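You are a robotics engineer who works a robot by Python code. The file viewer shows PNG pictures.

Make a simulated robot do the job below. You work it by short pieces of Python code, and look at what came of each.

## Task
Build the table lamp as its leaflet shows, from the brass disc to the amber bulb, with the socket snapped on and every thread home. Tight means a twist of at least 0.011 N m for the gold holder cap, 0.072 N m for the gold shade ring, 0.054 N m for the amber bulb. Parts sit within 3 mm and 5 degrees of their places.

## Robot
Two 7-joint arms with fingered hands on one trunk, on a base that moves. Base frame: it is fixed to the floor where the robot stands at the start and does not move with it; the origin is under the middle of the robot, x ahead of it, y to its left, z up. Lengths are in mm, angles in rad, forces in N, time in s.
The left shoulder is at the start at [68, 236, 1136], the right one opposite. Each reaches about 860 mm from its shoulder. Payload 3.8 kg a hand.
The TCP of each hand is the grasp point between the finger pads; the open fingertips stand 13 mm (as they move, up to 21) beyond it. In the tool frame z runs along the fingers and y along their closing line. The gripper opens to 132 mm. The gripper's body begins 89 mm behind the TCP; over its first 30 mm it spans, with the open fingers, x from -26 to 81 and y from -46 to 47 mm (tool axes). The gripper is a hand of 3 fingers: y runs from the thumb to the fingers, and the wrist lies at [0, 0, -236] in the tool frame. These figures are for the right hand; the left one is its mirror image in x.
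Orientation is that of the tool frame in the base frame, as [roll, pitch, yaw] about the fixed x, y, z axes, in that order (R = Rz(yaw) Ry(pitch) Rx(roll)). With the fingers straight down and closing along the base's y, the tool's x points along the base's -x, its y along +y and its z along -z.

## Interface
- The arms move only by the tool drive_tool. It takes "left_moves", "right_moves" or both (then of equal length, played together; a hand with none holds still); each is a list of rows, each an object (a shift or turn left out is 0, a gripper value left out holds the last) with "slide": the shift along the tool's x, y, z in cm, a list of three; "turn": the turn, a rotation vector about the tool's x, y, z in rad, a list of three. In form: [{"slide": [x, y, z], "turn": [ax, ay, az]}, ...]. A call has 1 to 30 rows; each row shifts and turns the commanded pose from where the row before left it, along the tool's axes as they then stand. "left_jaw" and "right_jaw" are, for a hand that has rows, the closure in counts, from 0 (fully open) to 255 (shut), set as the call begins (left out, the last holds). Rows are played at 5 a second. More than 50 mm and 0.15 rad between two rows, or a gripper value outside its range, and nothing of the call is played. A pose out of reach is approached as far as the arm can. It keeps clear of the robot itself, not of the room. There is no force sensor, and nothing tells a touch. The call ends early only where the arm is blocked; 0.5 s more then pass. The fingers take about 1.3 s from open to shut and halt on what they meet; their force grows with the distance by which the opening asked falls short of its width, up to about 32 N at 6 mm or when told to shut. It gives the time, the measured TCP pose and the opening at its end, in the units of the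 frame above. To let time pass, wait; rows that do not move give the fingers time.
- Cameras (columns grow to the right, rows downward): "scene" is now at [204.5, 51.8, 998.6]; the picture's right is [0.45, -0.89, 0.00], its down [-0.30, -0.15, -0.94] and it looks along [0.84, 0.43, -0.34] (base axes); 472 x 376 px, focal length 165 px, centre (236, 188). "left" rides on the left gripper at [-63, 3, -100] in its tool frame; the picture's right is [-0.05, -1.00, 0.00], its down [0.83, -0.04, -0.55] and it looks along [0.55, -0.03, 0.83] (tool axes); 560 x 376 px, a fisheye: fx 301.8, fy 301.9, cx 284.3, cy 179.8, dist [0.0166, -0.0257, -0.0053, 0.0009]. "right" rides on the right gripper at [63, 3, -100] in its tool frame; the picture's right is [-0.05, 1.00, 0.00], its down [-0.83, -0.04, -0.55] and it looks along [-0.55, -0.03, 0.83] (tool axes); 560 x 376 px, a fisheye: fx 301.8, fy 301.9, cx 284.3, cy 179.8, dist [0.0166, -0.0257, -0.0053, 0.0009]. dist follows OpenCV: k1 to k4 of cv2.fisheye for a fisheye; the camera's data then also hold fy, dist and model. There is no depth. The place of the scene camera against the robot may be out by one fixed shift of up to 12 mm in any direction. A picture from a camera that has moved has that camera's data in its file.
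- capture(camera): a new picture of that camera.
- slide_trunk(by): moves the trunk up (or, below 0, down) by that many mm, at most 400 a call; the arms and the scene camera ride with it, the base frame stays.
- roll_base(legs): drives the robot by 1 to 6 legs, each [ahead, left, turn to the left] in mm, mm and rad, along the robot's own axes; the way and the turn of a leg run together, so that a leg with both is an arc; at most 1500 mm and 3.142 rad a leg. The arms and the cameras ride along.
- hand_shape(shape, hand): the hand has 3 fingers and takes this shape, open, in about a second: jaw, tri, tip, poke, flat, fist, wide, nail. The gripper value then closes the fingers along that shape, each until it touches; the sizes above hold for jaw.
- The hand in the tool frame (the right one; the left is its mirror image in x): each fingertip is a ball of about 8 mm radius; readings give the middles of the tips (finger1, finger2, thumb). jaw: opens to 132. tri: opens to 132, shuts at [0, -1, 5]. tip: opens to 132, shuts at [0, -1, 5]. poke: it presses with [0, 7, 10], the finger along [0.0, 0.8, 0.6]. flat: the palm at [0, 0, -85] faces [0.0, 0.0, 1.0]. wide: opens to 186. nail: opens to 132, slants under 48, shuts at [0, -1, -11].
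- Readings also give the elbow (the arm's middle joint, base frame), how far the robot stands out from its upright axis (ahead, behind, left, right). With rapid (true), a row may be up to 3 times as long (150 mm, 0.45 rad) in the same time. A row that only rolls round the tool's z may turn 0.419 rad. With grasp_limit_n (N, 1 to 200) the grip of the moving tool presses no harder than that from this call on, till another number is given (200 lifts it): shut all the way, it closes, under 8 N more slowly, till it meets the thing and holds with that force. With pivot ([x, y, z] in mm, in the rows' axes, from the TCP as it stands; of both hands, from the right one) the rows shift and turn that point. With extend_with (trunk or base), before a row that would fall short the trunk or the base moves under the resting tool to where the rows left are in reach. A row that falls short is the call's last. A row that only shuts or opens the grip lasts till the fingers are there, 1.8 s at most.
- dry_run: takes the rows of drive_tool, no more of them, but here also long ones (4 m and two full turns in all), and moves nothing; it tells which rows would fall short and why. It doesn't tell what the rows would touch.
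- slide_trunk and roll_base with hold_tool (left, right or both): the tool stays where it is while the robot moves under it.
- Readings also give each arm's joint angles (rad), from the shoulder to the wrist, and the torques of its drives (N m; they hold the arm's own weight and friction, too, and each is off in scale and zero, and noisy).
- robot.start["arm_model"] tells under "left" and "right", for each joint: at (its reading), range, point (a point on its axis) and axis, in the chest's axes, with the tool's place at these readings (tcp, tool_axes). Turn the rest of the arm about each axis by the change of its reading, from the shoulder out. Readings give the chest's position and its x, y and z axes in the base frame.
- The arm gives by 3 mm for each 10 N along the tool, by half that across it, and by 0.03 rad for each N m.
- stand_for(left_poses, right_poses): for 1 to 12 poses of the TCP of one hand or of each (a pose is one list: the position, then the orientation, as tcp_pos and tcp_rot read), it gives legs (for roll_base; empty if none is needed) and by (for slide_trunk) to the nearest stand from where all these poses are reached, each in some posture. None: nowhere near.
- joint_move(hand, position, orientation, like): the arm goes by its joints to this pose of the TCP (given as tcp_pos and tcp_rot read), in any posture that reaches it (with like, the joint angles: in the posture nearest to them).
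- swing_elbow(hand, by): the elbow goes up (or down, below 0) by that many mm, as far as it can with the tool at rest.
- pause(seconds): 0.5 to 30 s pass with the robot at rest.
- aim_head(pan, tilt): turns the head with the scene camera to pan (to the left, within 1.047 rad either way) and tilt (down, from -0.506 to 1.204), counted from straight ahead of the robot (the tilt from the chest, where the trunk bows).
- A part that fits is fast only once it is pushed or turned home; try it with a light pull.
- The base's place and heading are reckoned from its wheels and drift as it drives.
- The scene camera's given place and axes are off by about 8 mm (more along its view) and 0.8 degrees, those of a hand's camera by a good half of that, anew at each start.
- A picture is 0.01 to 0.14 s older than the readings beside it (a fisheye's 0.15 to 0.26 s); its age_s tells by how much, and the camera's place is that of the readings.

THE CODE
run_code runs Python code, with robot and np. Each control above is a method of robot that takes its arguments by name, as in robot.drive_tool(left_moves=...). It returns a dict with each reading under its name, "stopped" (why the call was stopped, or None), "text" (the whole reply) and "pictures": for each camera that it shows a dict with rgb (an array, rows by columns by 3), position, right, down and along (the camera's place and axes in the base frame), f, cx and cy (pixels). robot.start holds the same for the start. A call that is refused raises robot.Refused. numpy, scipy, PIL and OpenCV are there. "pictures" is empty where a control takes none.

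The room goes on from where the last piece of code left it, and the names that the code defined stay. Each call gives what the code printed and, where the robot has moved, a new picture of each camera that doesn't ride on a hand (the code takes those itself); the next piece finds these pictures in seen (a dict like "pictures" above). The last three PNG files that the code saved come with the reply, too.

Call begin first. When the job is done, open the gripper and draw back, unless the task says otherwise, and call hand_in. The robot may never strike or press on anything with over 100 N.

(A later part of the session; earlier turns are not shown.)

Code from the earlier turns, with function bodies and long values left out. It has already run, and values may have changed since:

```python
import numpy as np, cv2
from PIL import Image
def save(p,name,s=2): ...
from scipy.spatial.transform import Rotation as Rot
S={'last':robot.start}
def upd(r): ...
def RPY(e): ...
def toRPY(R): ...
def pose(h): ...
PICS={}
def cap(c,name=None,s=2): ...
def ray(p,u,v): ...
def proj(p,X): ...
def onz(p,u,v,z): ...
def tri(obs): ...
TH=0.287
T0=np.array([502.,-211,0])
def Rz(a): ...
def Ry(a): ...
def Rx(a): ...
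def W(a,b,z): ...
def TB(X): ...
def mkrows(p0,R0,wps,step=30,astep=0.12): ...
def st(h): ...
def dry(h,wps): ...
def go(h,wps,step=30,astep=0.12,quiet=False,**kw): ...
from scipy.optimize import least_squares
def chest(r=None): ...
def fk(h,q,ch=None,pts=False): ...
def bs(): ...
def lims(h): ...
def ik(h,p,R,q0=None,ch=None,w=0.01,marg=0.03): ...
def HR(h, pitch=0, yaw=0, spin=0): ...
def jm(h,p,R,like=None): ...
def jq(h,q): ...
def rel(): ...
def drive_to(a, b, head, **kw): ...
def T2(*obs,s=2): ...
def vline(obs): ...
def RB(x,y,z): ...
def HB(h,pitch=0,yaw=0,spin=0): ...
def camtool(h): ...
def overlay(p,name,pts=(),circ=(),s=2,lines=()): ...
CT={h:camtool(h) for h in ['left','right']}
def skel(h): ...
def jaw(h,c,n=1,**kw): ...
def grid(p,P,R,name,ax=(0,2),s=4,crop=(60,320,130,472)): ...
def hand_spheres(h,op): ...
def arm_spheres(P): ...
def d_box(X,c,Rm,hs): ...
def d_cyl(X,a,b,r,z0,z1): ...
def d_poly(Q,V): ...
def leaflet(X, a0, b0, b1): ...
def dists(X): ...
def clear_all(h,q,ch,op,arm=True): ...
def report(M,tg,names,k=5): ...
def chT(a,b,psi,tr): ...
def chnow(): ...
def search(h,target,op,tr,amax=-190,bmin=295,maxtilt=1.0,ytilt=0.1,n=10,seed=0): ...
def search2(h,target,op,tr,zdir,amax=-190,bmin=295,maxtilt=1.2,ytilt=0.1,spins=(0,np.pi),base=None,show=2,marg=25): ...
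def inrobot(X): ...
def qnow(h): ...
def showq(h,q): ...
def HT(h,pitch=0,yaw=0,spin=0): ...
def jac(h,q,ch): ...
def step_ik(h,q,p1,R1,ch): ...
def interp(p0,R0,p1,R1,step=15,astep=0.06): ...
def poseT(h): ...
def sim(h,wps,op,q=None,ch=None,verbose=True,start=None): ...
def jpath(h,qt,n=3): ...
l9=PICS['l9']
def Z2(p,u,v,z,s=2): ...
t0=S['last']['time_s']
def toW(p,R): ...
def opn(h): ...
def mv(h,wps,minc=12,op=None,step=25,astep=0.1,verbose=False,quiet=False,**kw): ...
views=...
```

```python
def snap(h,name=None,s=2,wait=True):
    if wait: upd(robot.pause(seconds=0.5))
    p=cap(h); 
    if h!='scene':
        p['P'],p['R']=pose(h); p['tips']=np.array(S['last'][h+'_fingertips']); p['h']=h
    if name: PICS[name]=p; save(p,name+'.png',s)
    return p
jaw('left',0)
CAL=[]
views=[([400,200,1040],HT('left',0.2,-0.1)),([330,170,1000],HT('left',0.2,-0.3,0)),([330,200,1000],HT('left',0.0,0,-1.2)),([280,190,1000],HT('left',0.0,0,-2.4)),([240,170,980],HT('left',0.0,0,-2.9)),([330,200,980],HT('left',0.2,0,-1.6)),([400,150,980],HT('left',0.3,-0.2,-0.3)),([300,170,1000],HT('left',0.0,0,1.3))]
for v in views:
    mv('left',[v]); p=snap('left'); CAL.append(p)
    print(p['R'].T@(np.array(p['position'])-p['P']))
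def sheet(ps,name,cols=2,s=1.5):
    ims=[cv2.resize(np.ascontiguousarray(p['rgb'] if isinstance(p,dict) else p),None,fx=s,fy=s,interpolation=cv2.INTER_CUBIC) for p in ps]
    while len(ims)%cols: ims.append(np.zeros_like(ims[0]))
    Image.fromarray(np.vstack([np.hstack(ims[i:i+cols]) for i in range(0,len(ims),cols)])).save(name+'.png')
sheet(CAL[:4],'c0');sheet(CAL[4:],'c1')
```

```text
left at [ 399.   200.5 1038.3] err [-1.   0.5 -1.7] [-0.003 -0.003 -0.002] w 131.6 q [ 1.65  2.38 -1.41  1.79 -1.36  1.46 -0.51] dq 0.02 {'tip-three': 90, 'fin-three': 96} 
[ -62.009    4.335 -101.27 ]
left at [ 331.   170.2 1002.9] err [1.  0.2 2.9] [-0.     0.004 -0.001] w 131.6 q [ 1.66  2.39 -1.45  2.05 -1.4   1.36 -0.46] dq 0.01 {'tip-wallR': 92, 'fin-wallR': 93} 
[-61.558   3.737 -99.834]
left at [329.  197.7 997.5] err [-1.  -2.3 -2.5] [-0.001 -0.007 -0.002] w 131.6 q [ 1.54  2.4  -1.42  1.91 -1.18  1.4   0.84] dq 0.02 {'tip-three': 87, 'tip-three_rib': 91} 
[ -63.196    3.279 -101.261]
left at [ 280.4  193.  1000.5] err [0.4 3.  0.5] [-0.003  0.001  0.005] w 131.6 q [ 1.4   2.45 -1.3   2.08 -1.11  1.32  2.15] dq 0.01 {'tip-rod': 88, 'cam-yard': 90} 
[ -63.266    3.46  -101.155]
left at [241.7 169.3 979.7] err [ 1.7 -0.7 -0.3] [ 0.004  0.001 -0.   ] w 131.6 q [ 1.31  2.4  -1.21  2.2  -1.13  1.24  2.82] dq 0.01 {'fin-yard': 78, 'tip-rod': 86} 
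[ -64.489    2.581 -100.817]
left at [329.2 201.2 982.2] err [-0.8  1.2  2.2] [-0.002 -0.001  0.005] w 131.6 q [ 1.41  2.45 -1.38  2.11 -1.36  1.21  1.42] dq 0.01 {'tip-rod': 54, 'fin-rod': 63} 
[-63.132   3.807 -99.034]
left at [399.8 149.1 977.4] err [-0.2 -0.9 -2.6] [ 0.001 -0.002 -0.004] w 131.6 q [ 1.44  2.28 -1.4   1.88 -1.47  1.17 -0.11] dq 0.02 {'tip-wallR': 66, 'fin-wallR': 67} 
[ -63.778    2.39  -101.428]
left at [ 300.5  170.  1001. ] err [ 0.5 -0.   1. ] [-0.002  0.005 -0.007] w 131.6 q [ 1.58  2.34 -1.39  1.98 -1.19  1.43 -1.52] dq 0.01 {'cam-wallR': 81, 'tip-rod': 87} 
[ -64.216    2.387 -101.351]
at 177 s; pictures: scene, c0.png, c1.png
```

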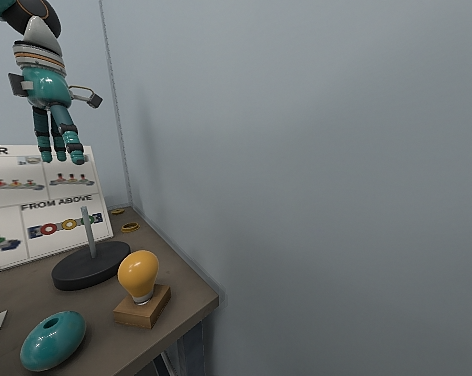

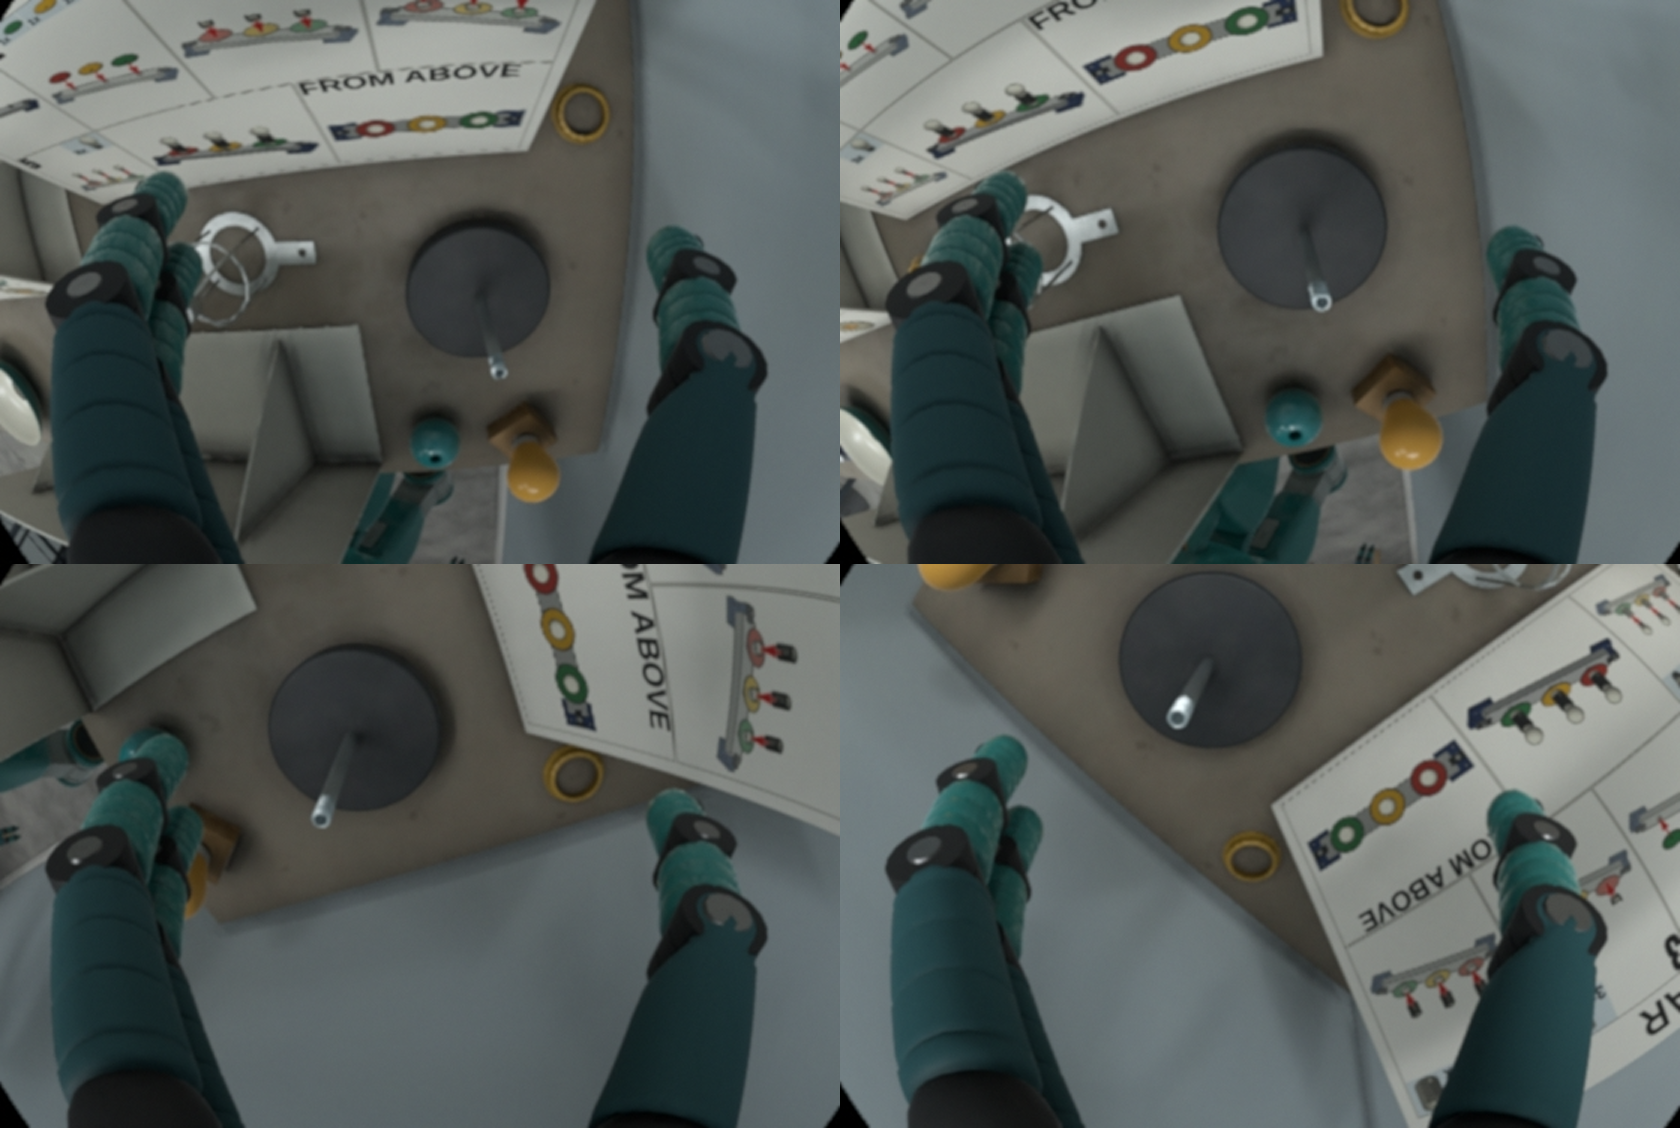

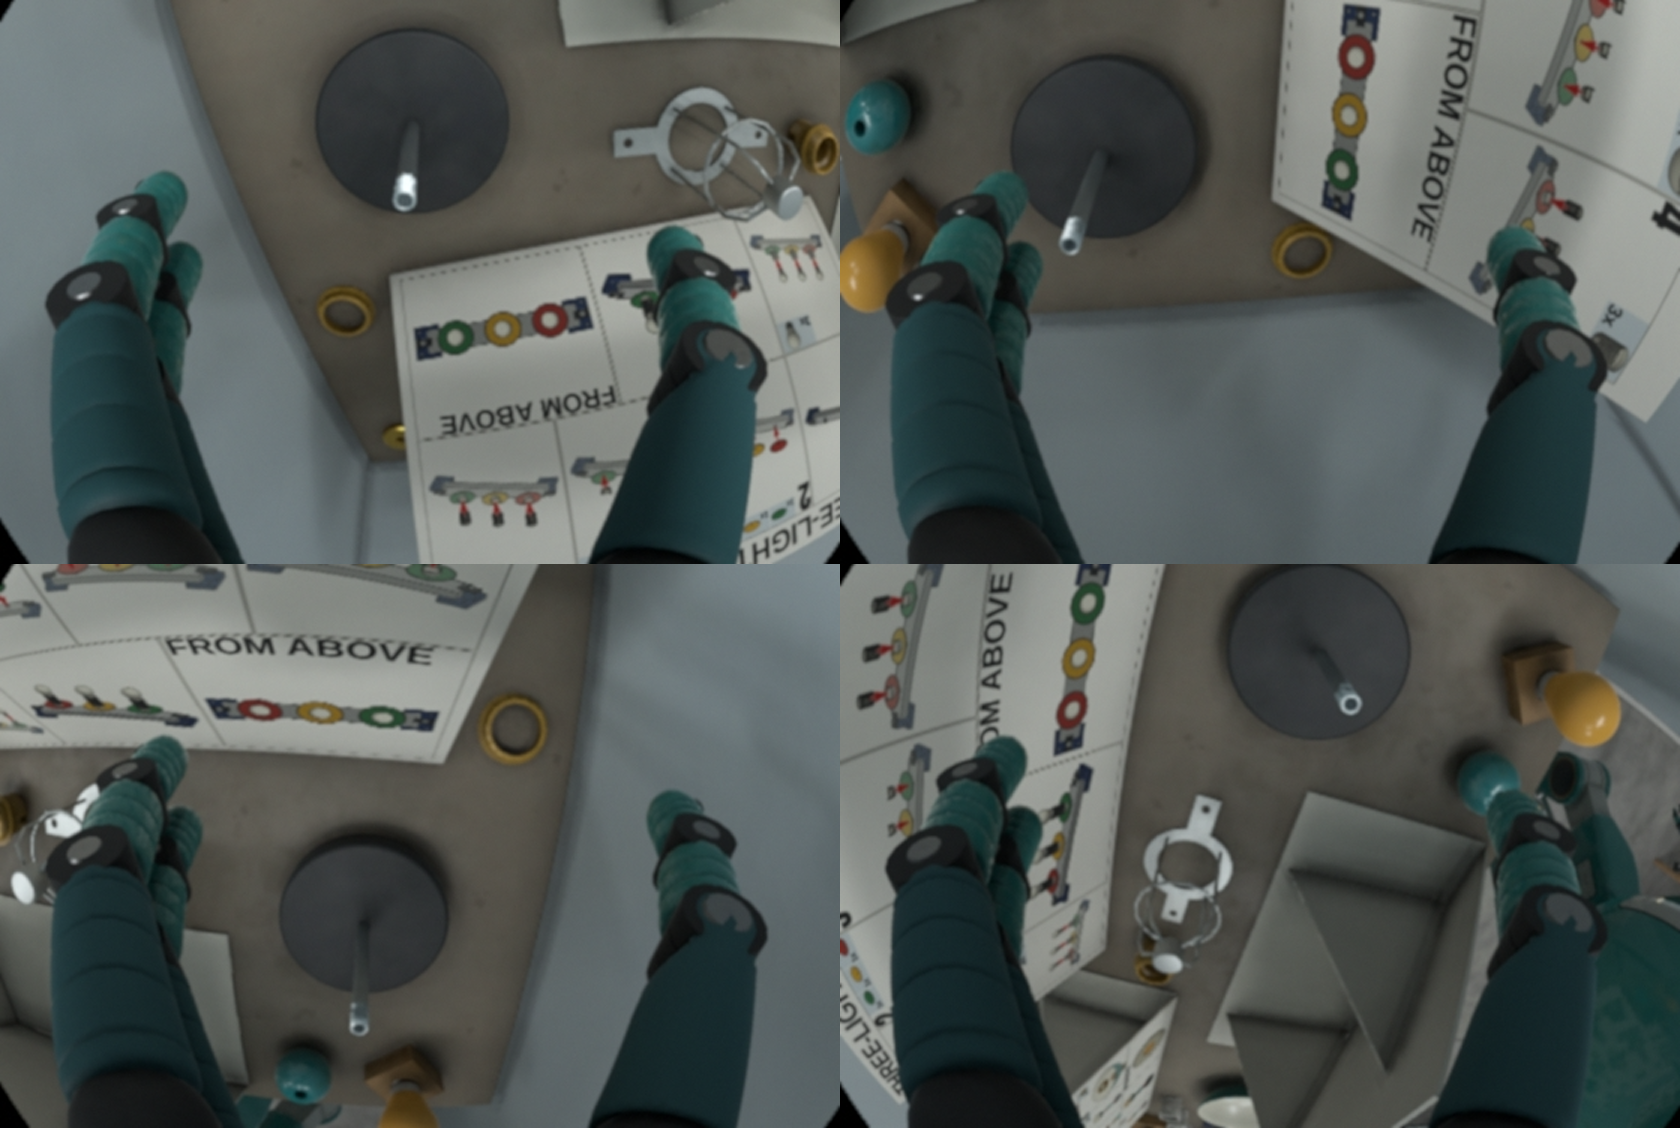

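```python
def blob(p,u,v,r=3,sign=-1,chan=None):
    g=p['rgb'].astype(np.float32); g=g.mean(2) if chan is None else g@np.array(chan,np.float32)
    K=8; g=cv2.resize(g,None,fx=K,fy=K,interpolation=cv2.INTER_CUBIC)
    g=cv2.GaussianBlur(g,(0,0),K*r*0.35)-cv2.GaussianBlur(g,(0,0),K*r*0.8)
    U=int((u+.5)*K);V=int((v+.5)*K);w=int(2.2*K)
    sub=sign*g[max(V-w,0):V+w+1,max(U-w,0):U+w+1]; j,i=np.unravel_index(sub.argmax(),sub.shape)
    return (max(U-w,0)+i+.5)/K-.5,(max(V-w,0)+j+.5)/K-.5
F={'rod':({0:(499,372),1:(481,302),2:(321,256),3:(337,153),4:(404,200),5:(230,244),6:(359,462),7:(511,140)},3,-1),
'BR':({0:(528,150),1:(483,57),2:(527,168),3:(431,241),4:(390,275),5:(432,199),6:(444,200)},0,0),
'plate':({0:(358,325),1:(341,296),2:(256,45),4:(565,46),6:(228,369),7:(468,228)},0,0),
'cage':({0:(303,253),1:(265,224),3:(578,11),4:(628,143),7:(365,245)},3,-1),
'teal':({0:(436,458),1:(455,434),5:(20,127),6:(301,529)},4,-1),
'green':({0:(480,120),1:(408,20),2:(572,120),3:(506,270),4:(455,338),5:(501,170),6:(382,153),7:(248,39)},6,1),
'yellow':({0:(428,124),1:(349,38),2:(558,66),3:(546,243),4:(503,329),5:(509,115),6:(321,149),7:(238,95)},6,1),
'red':({0:(376,128),1:(297,57),3:(588,214),4:(549,320),5:(516,57),6:(260,145),7:(231,145)},6,1)}
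OB=[]
for n,(d,r,sg) in F.items():
    for i,(u,v) in d.items():
        u=(u+.5)/1.5-.5; v=(v+.5)/1.5-.5
        if r: u,v=blob(CAL[i],u,v,r,sg,chan=[0,0,1] if sg>0 else None)
        OB.append((n,i,u,v,1.0 if r else 0.5))
def campose(p): 
    C=np.stack([p['right'],p['down'],p['along']],1); u,s,vt=np.linalg.svd(C); return np.array(p['position'],float),u@vt
def withpose(p,o,C):
    d=dict(p); d['position']=o; d['right'],d['down'],d['along']=C.T; return d
def corr(p,c,dv=None):
    o,C=campose(p); o=o+C@c[:3]; C=C@Rot.from_rotvec(c[3:6]).as_matrix()
    if dv is not None: o=o+dv[:3]; C=Rot.from_rotvec(dv[3:6]).as_matrix()@C
    return withpose(p,o,C)
def ba(CAL,OB,sp=0.7,sr=0.002,c0=None,sc=(4,0.008)):
    names=sorted(set(o[0] for o in OB)); X0=np.array([tri([(CAL[i],u,v) for n2,i,u,v,w in OB if n2==n])[0] for n in names]); N=len(CAL)
    c0=np.zeros(6) if c0 is None else c0
    def f(x):
        c=x[:6];dv=x[6:6+6*N].reshape(N,6);X=x[6+6*N:].reshape(-1,3); ps=[corr(CAL[i],c,dv[i]) for i in range(N)]
        res=[(proj(ps[i],X[names.index(n)])[0]-[u,v])*w/0.4 for n,i,u,v,w in OB]
        return np.r_[np.ravel(res),(dv/np.r_[[sp]*3,[sr]*3]).ravel(),(c-c0)/np.r_[[sc[0]]*3,[sc[1]]*3]]
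    s=least_squares(f,np.r_[c0,np.zeros(6*N),X0.ravel()],loss='soft_l1',f_scale=2,x_scale='jac'); x=s.x
    cov=np.linalg.inv(s.jac.T@s.jac)
    return x[:6],x[6:6+6*N].reshape(N,6),dict(zip(names,x[6+6*N:].reshape(-1,3))),f(x)[:2*len(OB)]*0.4,np.sqrt(np.diag(cov))
c,dv,X,res,sd=ba(CAL,OB)
print('c',c[:3],c[3:]*1000,'sd',sd[:3],sd[3:6]*1000); print(dv*np.r_[1,1,1,1000,1000,1000]); print('rms',res.std())
for n in X: print(n,TB(X[n]))
for p,d in zip(CAL,dv):
    o,C=campose(corr(p,c,d)); print(p['R'].T@(o-p['P']),Rot.from_matrix((p['R'].T@C)@CT['left'][1].T).as_rotvec()*1000)
```

```text
c [1.659 2.57  3.011] [ 4.026 -1.249  4.395] sd [0.696 1.906 2.461] [2.108 2.917 4.756]
[[ 0.253  0.079 -0.822  0.389 -1.302  0.465]
 [ 0.759 -0.314  0.478  0.397 -0.691 -0.139]
 [ 0.583  0.231 -0.791  0.997 -0.452  0.803]
 [ 0.187  0.081 -0.184 -0.202  0.234  0.575]
 [-0.284 -1.268  0.474 -0.679 -0.614  0.467]
 [-0.127  0.007  0.639 -0.249 -0.829 -0.122]
 [-0.423  0.099 -0.263  0.121  1.061 -0.854]
 [-1.031  0.893  0.367  0.208  1.178 -1.5  ]]
rms 0.181859557893374
BR [386.545 110.517 761.941]
cage [304.055 318.468 758.796]
green [417.016 158.613 818.208]
plate [224.29  273.828 758.498]
red [414.91  233.157 818.456]
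rod [259.499 157.85  899.689]
teal [ 83.578 205.815 804.892]
yellow [415.921 195.963 818.453]
[-58.383   2.515 -99.341] [ 1.053 -3.311  1.726]
[-58.683   1.58  -99.068] [ 0.256 -7.531  1.948]
[-59.758   0.873 -99.379] [-0.11  -6.368  1.209]
[-59.414   1.457 -99.888] [ 0.077 -4.984  2.527]
[ -61.114    1.974 -100.218] [ 1.002 -3.116 -0.435]
[-59.455   1.945 -98.605] [ 0.124 -2.754  1.604]
[ -59.651    0.797 -100.227] [ 3.654 -3.066  1.427]
[ -59.201    0.12  -100.631] [ 2.828 -5.43   2.444]
at 177 s; pictures: none, as the robot has not moved
```

```python
CC={'left':c.copy(),'right':np.zeros(6)}
oo=[];rr=[]
for p,d in zip(CAL,dv):
    o,C=campose(corr(p,c,d)); oo.append(p['R'].T@(o-p['P'])); rr.append(p['R'].T@C)
CM={'left':(np.mean(oo,0),Rot.from_matrix(rr).mean().as_matrix())}; print(CM)
def truetcp(p,d):
    o,C=campose(corr(p,CC['left'],d)); R=C@CM['left'][1].T; return o-R@CM['left'][0],R
tp=[truetcp(p,d) for p,d in zip(CAL,dv)]
cp_,cR_=tp[0]
for i in range(1,8):
    P1,R1=toW(np.array(views[i][0],float),views[i][1]); P0,R0=CAL[i-1]['P'],CAL[i-1]['R']
    cp_=cp_+cR_@R0.T@(P1-P0); cR_=cR_@R0.T@R1
    print(i,'true-cmd',(tp[i][0]-cp_).round(2),(Rot.from_matrix(tp[i][1]@cR_.T).as_rotvec()*1000).round(1),' read-true',(CAL[i]['P']-tp[i][0]).round(2),(Rot.from_matrix(CAL[i]['R']@tp[i][1].T).as_rotvec()*1000).round(1))
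def toolcam(p,h): return withpose(p,*CM[h])
p=toolcam(CAL[3],'left'); overlay(p,'o0',circ=[(t,8) for t in CAL[3]['tips']],pts=list(CAL[3]['tips']),s=3)
```

```text
{'left': (array([-59.457,   1.408, -99.67 ]), array([[-0.048,  0.833,  0.551],
       [-0.999, -0.039, -0.027],
       [-0.001, -0.551,  0.834]]))}
1 true-cmd [1.77 0.33 2.16] [4.6 2.7 2. ]  read-true [ 0.32 -0.29  0.86] [-0.9  3.   0.2]
2 true-cmd [ 2.   -2.07  0.27] [6.1 0.1 0.2]  read-true [-0.48 -0.44  0.4 ] [-1.9 -1.1 -0.4]
3 true-cmd [0.97 0.51 1.13] [0.7 0.1 1.5]  read-true [ 0.09  0.19 -0.19] [ 0.8 -0.8  1. ]
4 true-cmd [ 1.4  -0.16  1.1 ] [4.8 1.  2. ]  read-true [ 1.49  0.53 -0.64] [ 0.   1.5 -2. ]
5 true-cmd [1.85 0.71 1.48] [-1.5  2.8  6.8]  read-true [0.35 0.32 1.06] [ 2.  -0.4  0.4]
6 true-cmd [2.69 0.11 0.55] [ 1.3 -1.9  5.4]  read-true [-0.16  0.81 -0.71] [ 2.8 -0.4  0.7]
7 true-cmd [ 1.94 -0.25  1.28] [-1.3  2.9  0.6]  read-true [ 1.28  0.59 -0.92] [ 1.6 -1.   0.9]
at 177 s; pictures: o0.png
```

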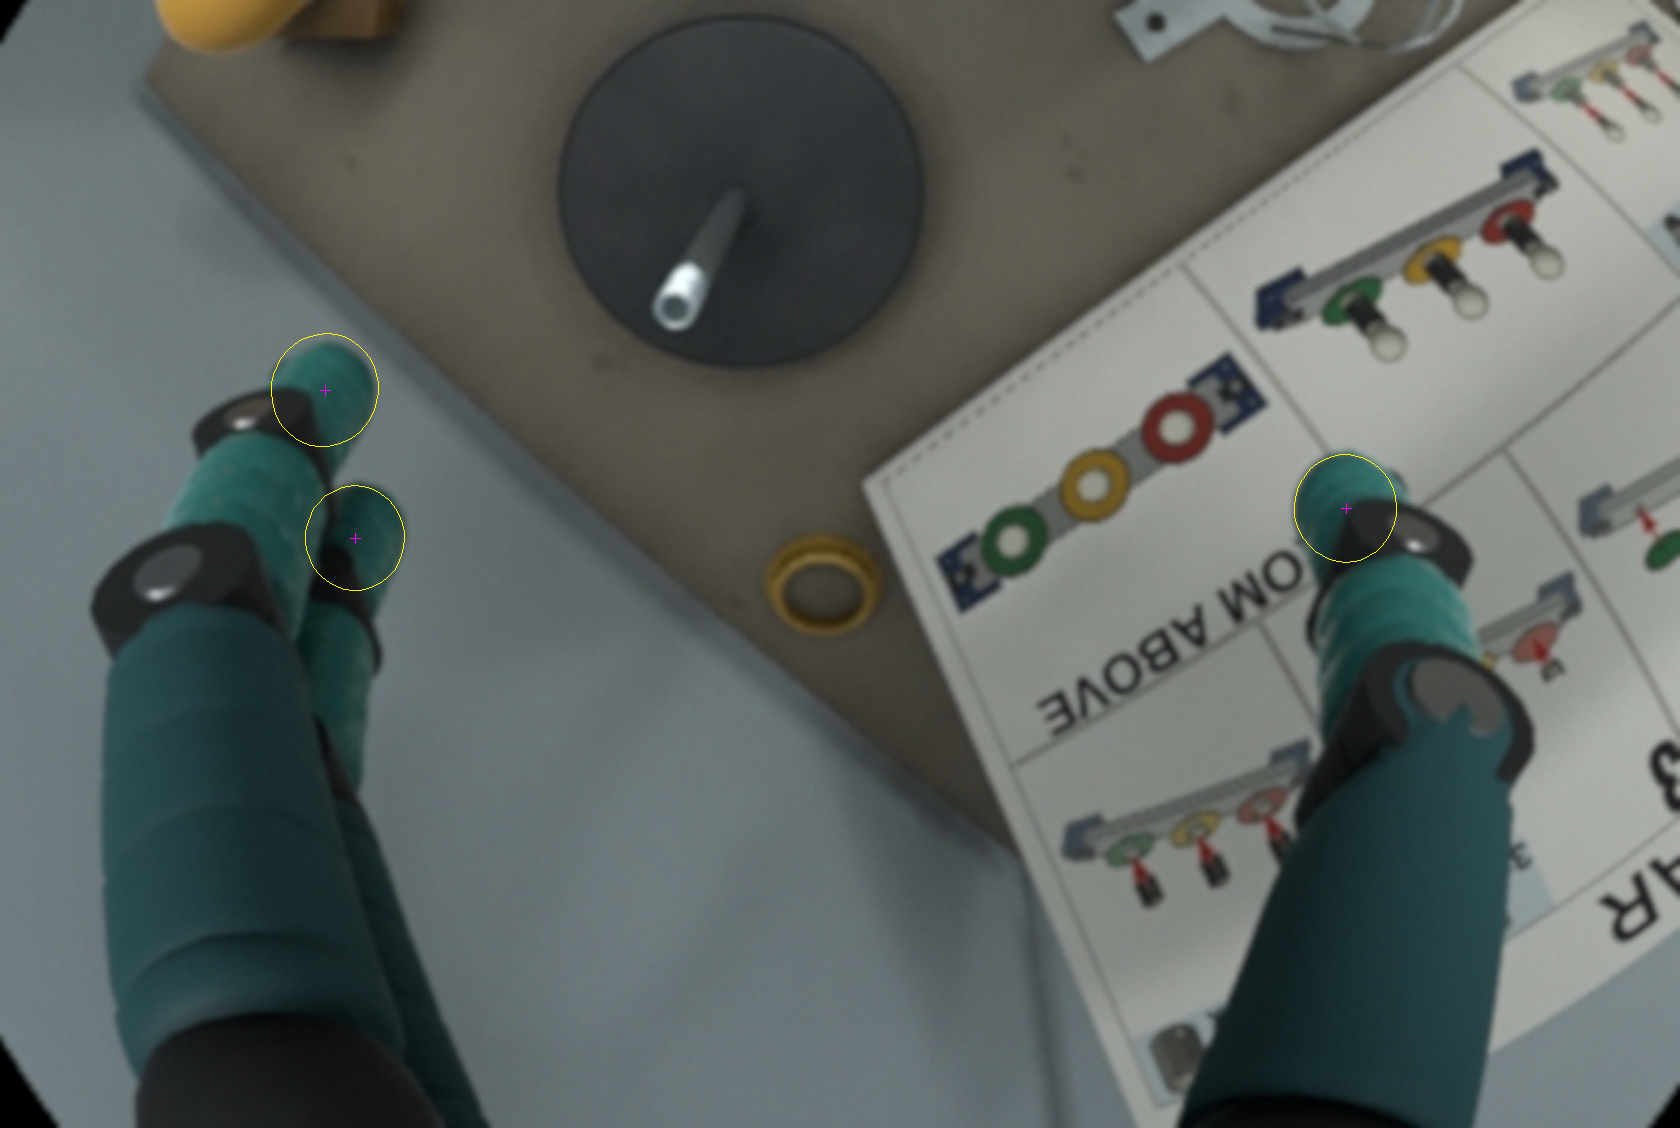

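```python
def fixp(p,dv=None):
    # calibrated picture, with its pose in the table frame
    h=p['h']; o,C=campose(corr(p,CC[h],dv))
    if dv is None and h in CM:
        o2=p['P']+p['R']@CM[h][0]; C2=p['R']@CM[h][1]; o=0.55*o+0.45*o2; C=Rot.from_matrix([C,C2]).mean([.6,.4]).as_matrix()
    return withpose(p,TB(o),Rz(-TH)@C)
def ortho(p,a,b,z,half=40,px=400,circ=(),gridmm=10):
    t=(np.arange(px)+.5)/px*2*half-half; A,B=np.meshgrid(a-t,b-t,indexing='ij')
    uv=proj(p,np.stack([A.ravel(),B.ravel(),np.full(A.size,z)],1)).reshape(px,px,2).astype(np.float32)
    im=cv2.remap(np.ascontiguousarray(p['rgb']).astype(np.uint8),uv[...,0],uv[...,1],cv2.INTER_CUBIC)
    im=np.clip(255*(im/255.)**0.75,0,255).astype(np.uint8); k=px/(2*half)
    if gridmm:
        for i in range(-int(half//gridmm),int(half//gridmm)+1):
            for j in range(-int(half//gridmm),int(half//gridmm)+1):
                cv2.circle(im,(int(px/2+i*gridmm*k),int(px/2+j*gridmm*k)),2 if i==j==0 else 1,(255,0,255),-1)
    for r in circ: cv2.circle(im,(px//2*16-8,px//2*16-8),int(r*k*16),(0,255,255),1,cv2.LINE_AA,4)
    return im
CT_=[fixp(p,d) for p,d in zip(CAL,dv)]
def at(p,u,v,z,s=1): return onz(p,(u+.5)/s-.5,(v+.5)/s-.5,z)
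def vlineT(obs):
    A=[];b=[]
    for p,u,v in obs:
        d=ray(p,u,v); n=np.array([-d[1],d[0]]); n/=np.linalg.norm(n); A.append(n); b.append(n@p['position'][:2])
    x=np.linalg.lstsq(np.array(A),np.array(b),rcond=None)[0]; return x,(np.array(A)@x-b).round(1)
print(vlineT([(CT_[3],1031/3,890/3),(CT_[3],1064/3,1120/3),(CT_[4],368/1.5,470/1.5),(CT_[4],358/1.5,560/1.5),(CT_[5],765/1.5,404/1.5),(CT_[5],836/1.5,493/1.5)]))
print('edge',at(CT_[3],148,78,757,3),at(CT_[3],600,510,757,3),at(CT_[3],1010,848,757,3),at(CT_[4],372,462,757,1.5),at(CT_[6],590,100,757,1.5),at(CT_[6],495,535,757,1.5))
print('topcorner',at(CT_[5],806,421,1024,1.5),'disc',at(CT_[4],400,437,764,1.5))
sheet([ortho(p,418,60,757+12,50,400,circ=(20,25)) for p in CT_[:7]]+[ortho(CT_[4],259.5,158,781,80,400,circ=(60,))],'o1',4,1)
```

```text
(array([681.003,   6.857]), array([-2.3, -2.5,  0.1,  2.7,  4.9, -2.9]))
edge [ 17.776   1.6   757.   ] [323.185   8.103 757.   ] [648.667  15.174 757.   ] [670.004  14.726 757.   ] [481.011   4.725 757.   ] [ 26.549  -3.664 757.   ]
topcorner [ 541.363  113.455 1024.   ] disc [610.618  66.834 764.   ]
at 177 s; pictures: o1.png
```

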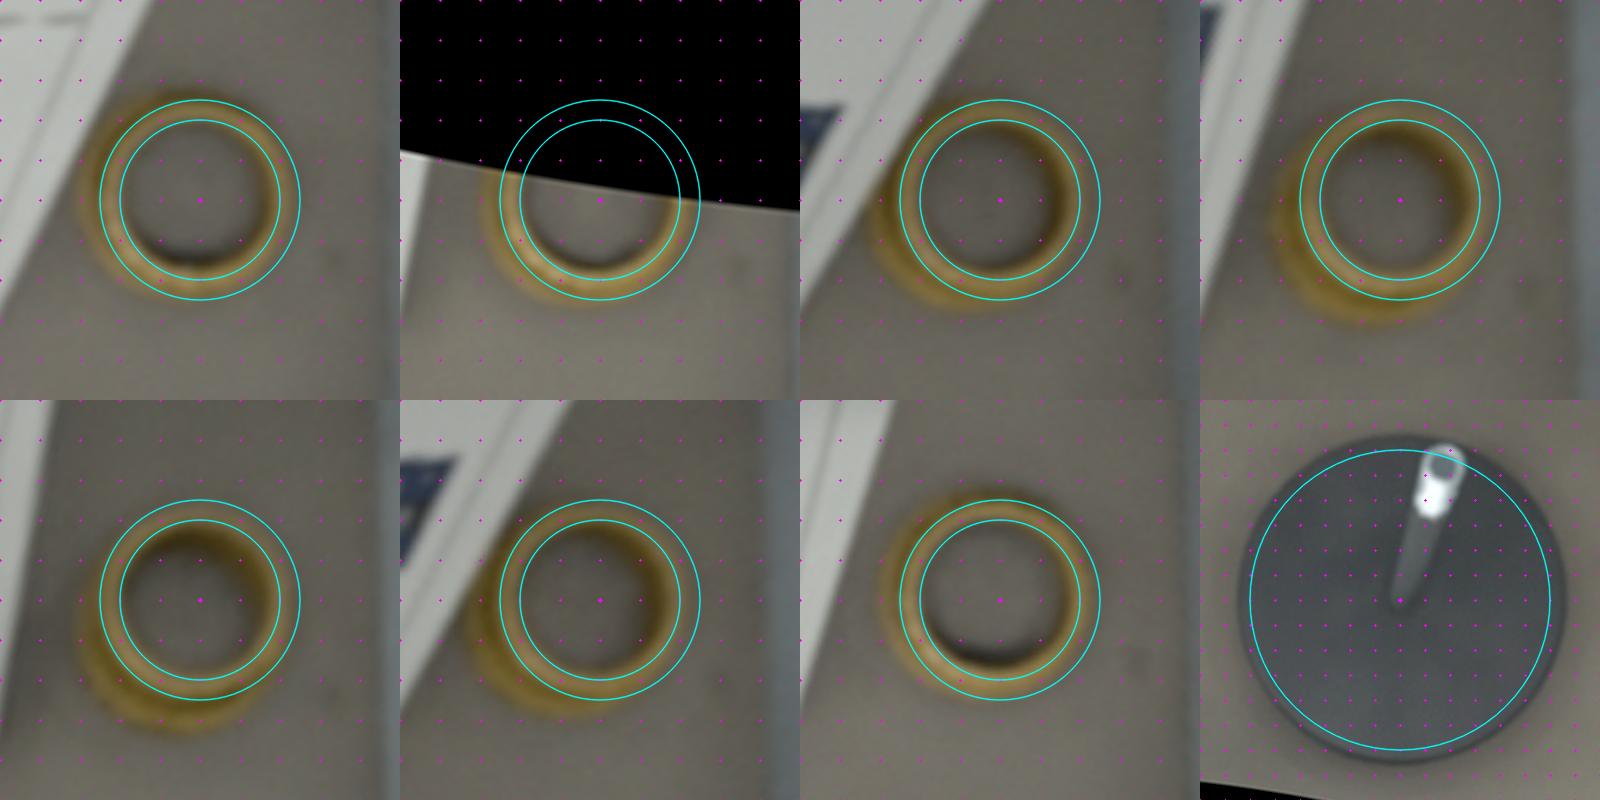

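```python
def rereg(src,dst,dth):
    # the point now at table coords src gets coords dst; the frame turns by dth
    global T0,TH
    Xw=W(src[0],src[1],0); TH=TH+dth; T0=Xw-Rz(TH)@np.array([dst[0],dst[1],0.]); CMD.clear()
CMD={}
rereg((259.5,157.85),(259.5,158),0.021)
ZT=757.
OBS={'wallR':-2.,'wallB':678.,'three':(384,107.5,530),'yard':(31,275,695),'tab':(280,585,1010),
     'cyl':{'lbase':(259.5,158,66,ZT,781),'rod':(259.5,158,6,ZT,901),'bulb':(70,100,45,ZT,875),'teal':(84.5,209.5,27,ZT,808),'cage':(308,380,60,ZT,920),'sock':(316,497,26,ZT,810)}}
RIB=85
def leaflet(X,a0,b0,b1):
    u=np.array([150,0,267.]); L=np.linalg.norm(u); u/=L; Rm=np.stack([u,[0,1,0],np.cross(u,[0,1,0])],1)
    db=d_box(X,np.array([a0+3,(b0+b1)/2,ZT+2])+u*L/2,Rm,np.array([L/2,(b1-b0)/2,2.5]))
    dp=d_box(X,np.array([a0+98,(b0+b1)/2,ZT+1.5]),np.eye(3),np.array([98,(b1-b0)/2,1.5]))
    V=np.array([[a0,ZT],[a0+185,ZT],[a0+118,ZT+205]]); d2=d_poly(X[:,[0,2]],V)
    dr=np.minimum(*[np.hypot(d2,np.maximum(np.abs(X[:,1]-b)-2,0)) for b in (b0+RIB,b1-RIB)])
    return db,dp,dr
def cmd(h):
    p,R=poseT(h)
    if h not in CMD or np.linalg.norm(CMD[h][0]-p)>15: CMD[h]=(p,R)
    return CMD[h]
def resync(h,g=0.5):
    p,R=poseT(h); c=cmd(h); CMD[h]=(c[0]+g*(p-c[0]),Rot.from_matrix([c[1],R]).mean([1-g+1e-9,g]).as_matrix())
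def play(h,wps,step=25,astep=0.1,**kw):
    p0,R0=cmd(h); rows=mkrows(p0,R0,wps,step,astep); bad=False
    for i in range(0,len(rows),30):
        r=upd(robot.drive_tool(**{h+'_moves':rows[i:i+30]},**kw))
        if r['stopped'] or 'short' in r['text'] or 'blocked' in r['text']:
            print('!!',r['stopped'],[l for l in r['text'].split('\n') if 'short' in l or 'block' in l]); bad=True; break
    CMD[h]=poseT(h) if bad else (np.array(wps[-1][0],float),wps[-1][1])
    r['bad']=bad
    return r
def mv(h,wps,minc=12,op=None,step=25,astep=0.1,verbose=False,quiet=False,sync=0.3,**kw):
    ok,worst,q=sim(h,wps,opn(h) if op is None else op,verbose=verbose,start=cmd(h))
    if not ok or worst<minc:
        print('NOT MOVED ok',ok,'worst',round(worst,1))
        if not verbose: sim(h,wps,opn(h) if op is None else op,start=cmd(h))
        raise RuntimeError('unsafe')
    r=play(h,wps,step,astep,**kw)
    p,R=poseT(h)
    if not quiet:
        M,tg,nm,_,_,P=clear_all(h,qnow(h),chnow(),opn(h))
        print(h,'at',p.round(1),'err',(p-wps[-1][0]).round(1),(1000*Rot.from_matrix(R@wps[-1][1].T).as_rotvec()).round(),'w',r[h+'_grip_width'],'q',qnow(h).round(2),'dq',np.abs(q-qnow(h)).max().round(2),report(M,tg,nm,2),r['stopped'] or '')
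    if r['bad']: raise RuntimeError('stopped')
    if sync: resync(h,sync)
    return r
def look(h,name=None,s=2,wait=True):
    p=fixp(snap(h,None,s,wait))
    if name: PICS[name]=p; save(p,name+'.png',s)
    return p
bs()
sim('left',[([350,190,1080],HT('left',0.1,0,0)),([540,170,1085],HT('left',0.3,0,0))],132)
```

```text
base tab [-289.217  332.191] head -1.369 chest [-288.861  313.189 1136.   ] bow 0.326 out [365.0, 280.0, 632.0, 643.0] trunk [-432.0, 50.0] stop None
 -> [ 350.  190. 1080.] err 0.0 q [ 1.45  2.39 -1.15  1.8  -1.17  1.57 -0.35] lim 0.18 elb [ 201.  460. 1290.] {'cam-wallR': 84, 'tip-rod': 94, 'fin-rod': 103, 'tip-three': 117}
 -> [ 540.  170. 1085.] err 0.0 q [ 1.39  2.04 -1.11  1.06 -1.47  1.53 -0.76] lim 0.48 elb [ 252.  366. 1253.] {'tip-three': 42, 'fin-three': 51, 'cam-wallB': 85, 'fin-wallR': 90}
at 177 s; pictures: none, as the robot has not moved
```

```python
mv('left',[([350,190,1080],HT('left',0.1,0,0)),([560,170,1085],HT('left',0.4,0,0))])
look('left','k0')
mv('left',[([590,140,1075],HT('left',0.65,-0.1,0))],verbose=True)
look('left','k1')
```

```text
left at [ 558.2  170.8 1087.5] err [-1.8  0.8  2.5] [ 1. -0.  0.] w 131.6 q [ 1.38  2.06 -1.13  1.1  -1.52  1.44 -0.73] dq 0.01 {'tip-three': 45, 'fin-three': 52} 
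 -> [ 590.  140. 1075.] err 0.0 q [ 1.33  2.09 -1.2   1.26 -1.66  1.13 -0.62] lim 0.48 elb [ 247.  376. 1256.] {'tip-three': 44, 'fin-three': 50, 'cam-wallB': 81, 'tip-wallR': 84}
left at [ 588.9  140.3 1074.9] err [-1.1  0.3 -0.1] [-3.  1.  0.] w 131.6 q [ 1.31  2.09 -1.19  1.26 -1.65  1.13 -0.62] dq 0.01 {'fin-three': 56, 'tip-three': 56}
at 184 s; pictures: scene, k0.png, k1.png
```

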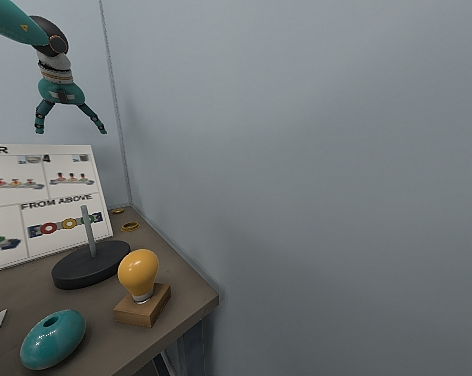

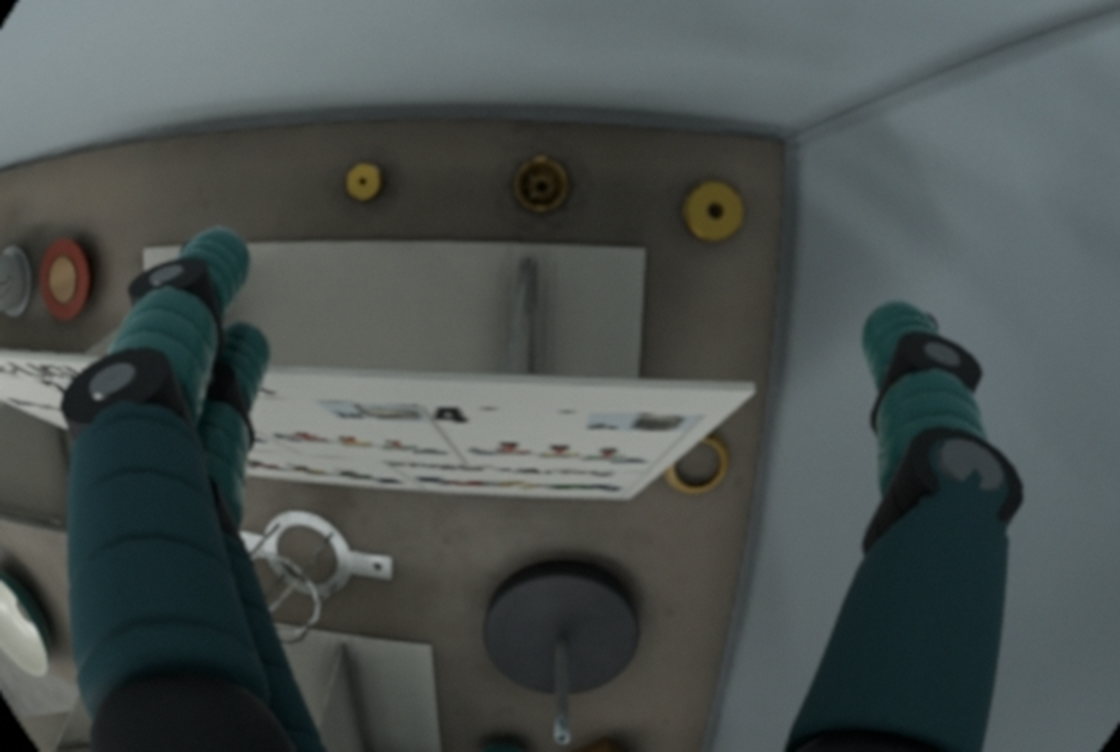

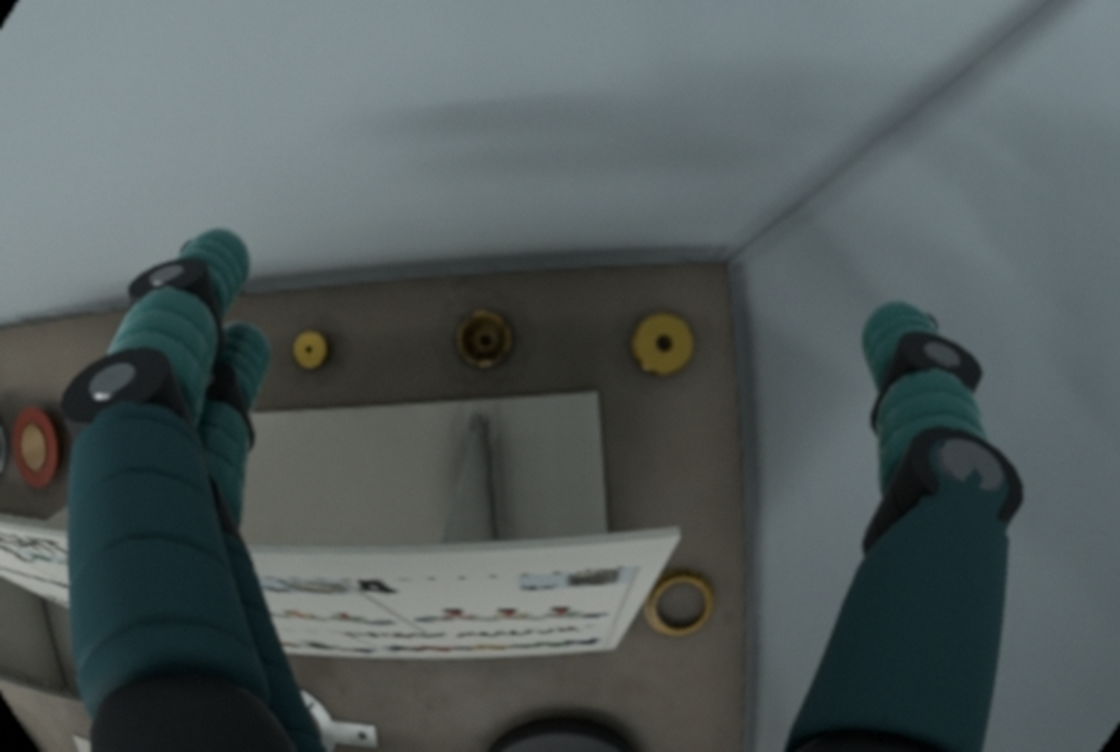

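```python
k0,k1=PICS['k0'],PICS['k1']
def T3(*obs,s=2): return tri([(p,(u+.5)/s-.5,(v+.5)/s-.5) for p,u,v in obs])
for n,a,b,z in [('cap',(541,185),(484,339),770),('disc',(714,211),(664,343),765),('plate',(645,249),(598,392),759),('rib',(528,257),(479,413),759),('corner',(783,140),(726,264),757),('BR',(630,498),(614,649),761),('nut',(363,181),(309,350),765),('back',(450,119),(450,277),757)]:
    print(n,at(k0,*a,z,2),at(k1,*b,z,2))
c5=withpose(CT_[5],*(lambda o,C:(np.array([259.5,158,0])+Rz(-0.021)@(o-[259.5,157.85,0]),Rz(-0.021)@C))(*campose(CT_[5])))
print('TR',tri([(k0,754/2,388/2),(k1,680/2,532/2),(c5,806/1.5,421/1.5)]))
print(vlineT([(k0,400,68),(k0,555,7),(k1,370,126),(k1,530,3),(c5,765/1.5,404/1.5),(c5,836/1.5,493/1.5)]))
def model_lines():
    L=[]
    a0,b0,b1=OBS['three']
    L.append([[a0,b0,ZT+4],[a0+150,b0,ZT+269],[a0+150,b1,ZT+269],[a0,b1,ZT+4],[a0,b0,ZT+4]])
    L.append([[a0,b0,ZT+2],[a0+196,b0,ZT+2],[a0+196,b1,ZT+2]])
    L.append([[a0+185,b0+RIB,ZT],[a0+118,b0+RIB,ZT+205]])
    L.append([[OBS['wallB'],OBS['wallR'],700],[OBS['wallB'],OBS['wallR'],1200]])
    out=[]
    for l in L:
        l=np.array(l,float); out.append(np.concatenate([np.linspace(l[i],l[i+1],20) for i in range(len(l)-1)]))
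    return out
overlay(k0,'o0',lines=model_lines())
sheet([ortho(k0,622,185,770,30,400,circ=(18,)),ortho(k1,622,185,770,30,400,circ=(18,)),ortho(k0,608,60,765,30,400,circ=(20,)),ortho(k1,608,60,765,30,400,circ=(20,))],'o1',4,1)
```

```text
cap [620.053 186.911 770.   ] [619.982 186.529 770.   ]
disc [609.437  60.057 765.   ] [609.809  59.053 765.   ]
plate [578.036 109.15  759.   ] [578.049 108.355 759.   ]
rib [568.077 194.501 759.   ] [568.355 194.33  759.   ]
corner [670.872   4.678 757.   ] [667.491   4.38  757.   ]
BR [384.259 107.988 761.   ] [383.554 107.963 761.   ]
nut [622.302 319.669 765.   ] [621.284 319.751 765.   ]
back [670.038 257.19  757.   ] [668.732 210.878 757.   ]
TR (array([ 535.652,  109.957, 1025.434]), [0.4, 0.7, 0.7])
(array([668.308,   3.625]), array([ 0.2, -1.2,  0. ,  1. ,  3.8, -3.8]))
at 184 s; pictures: o0.png, o1.png
```

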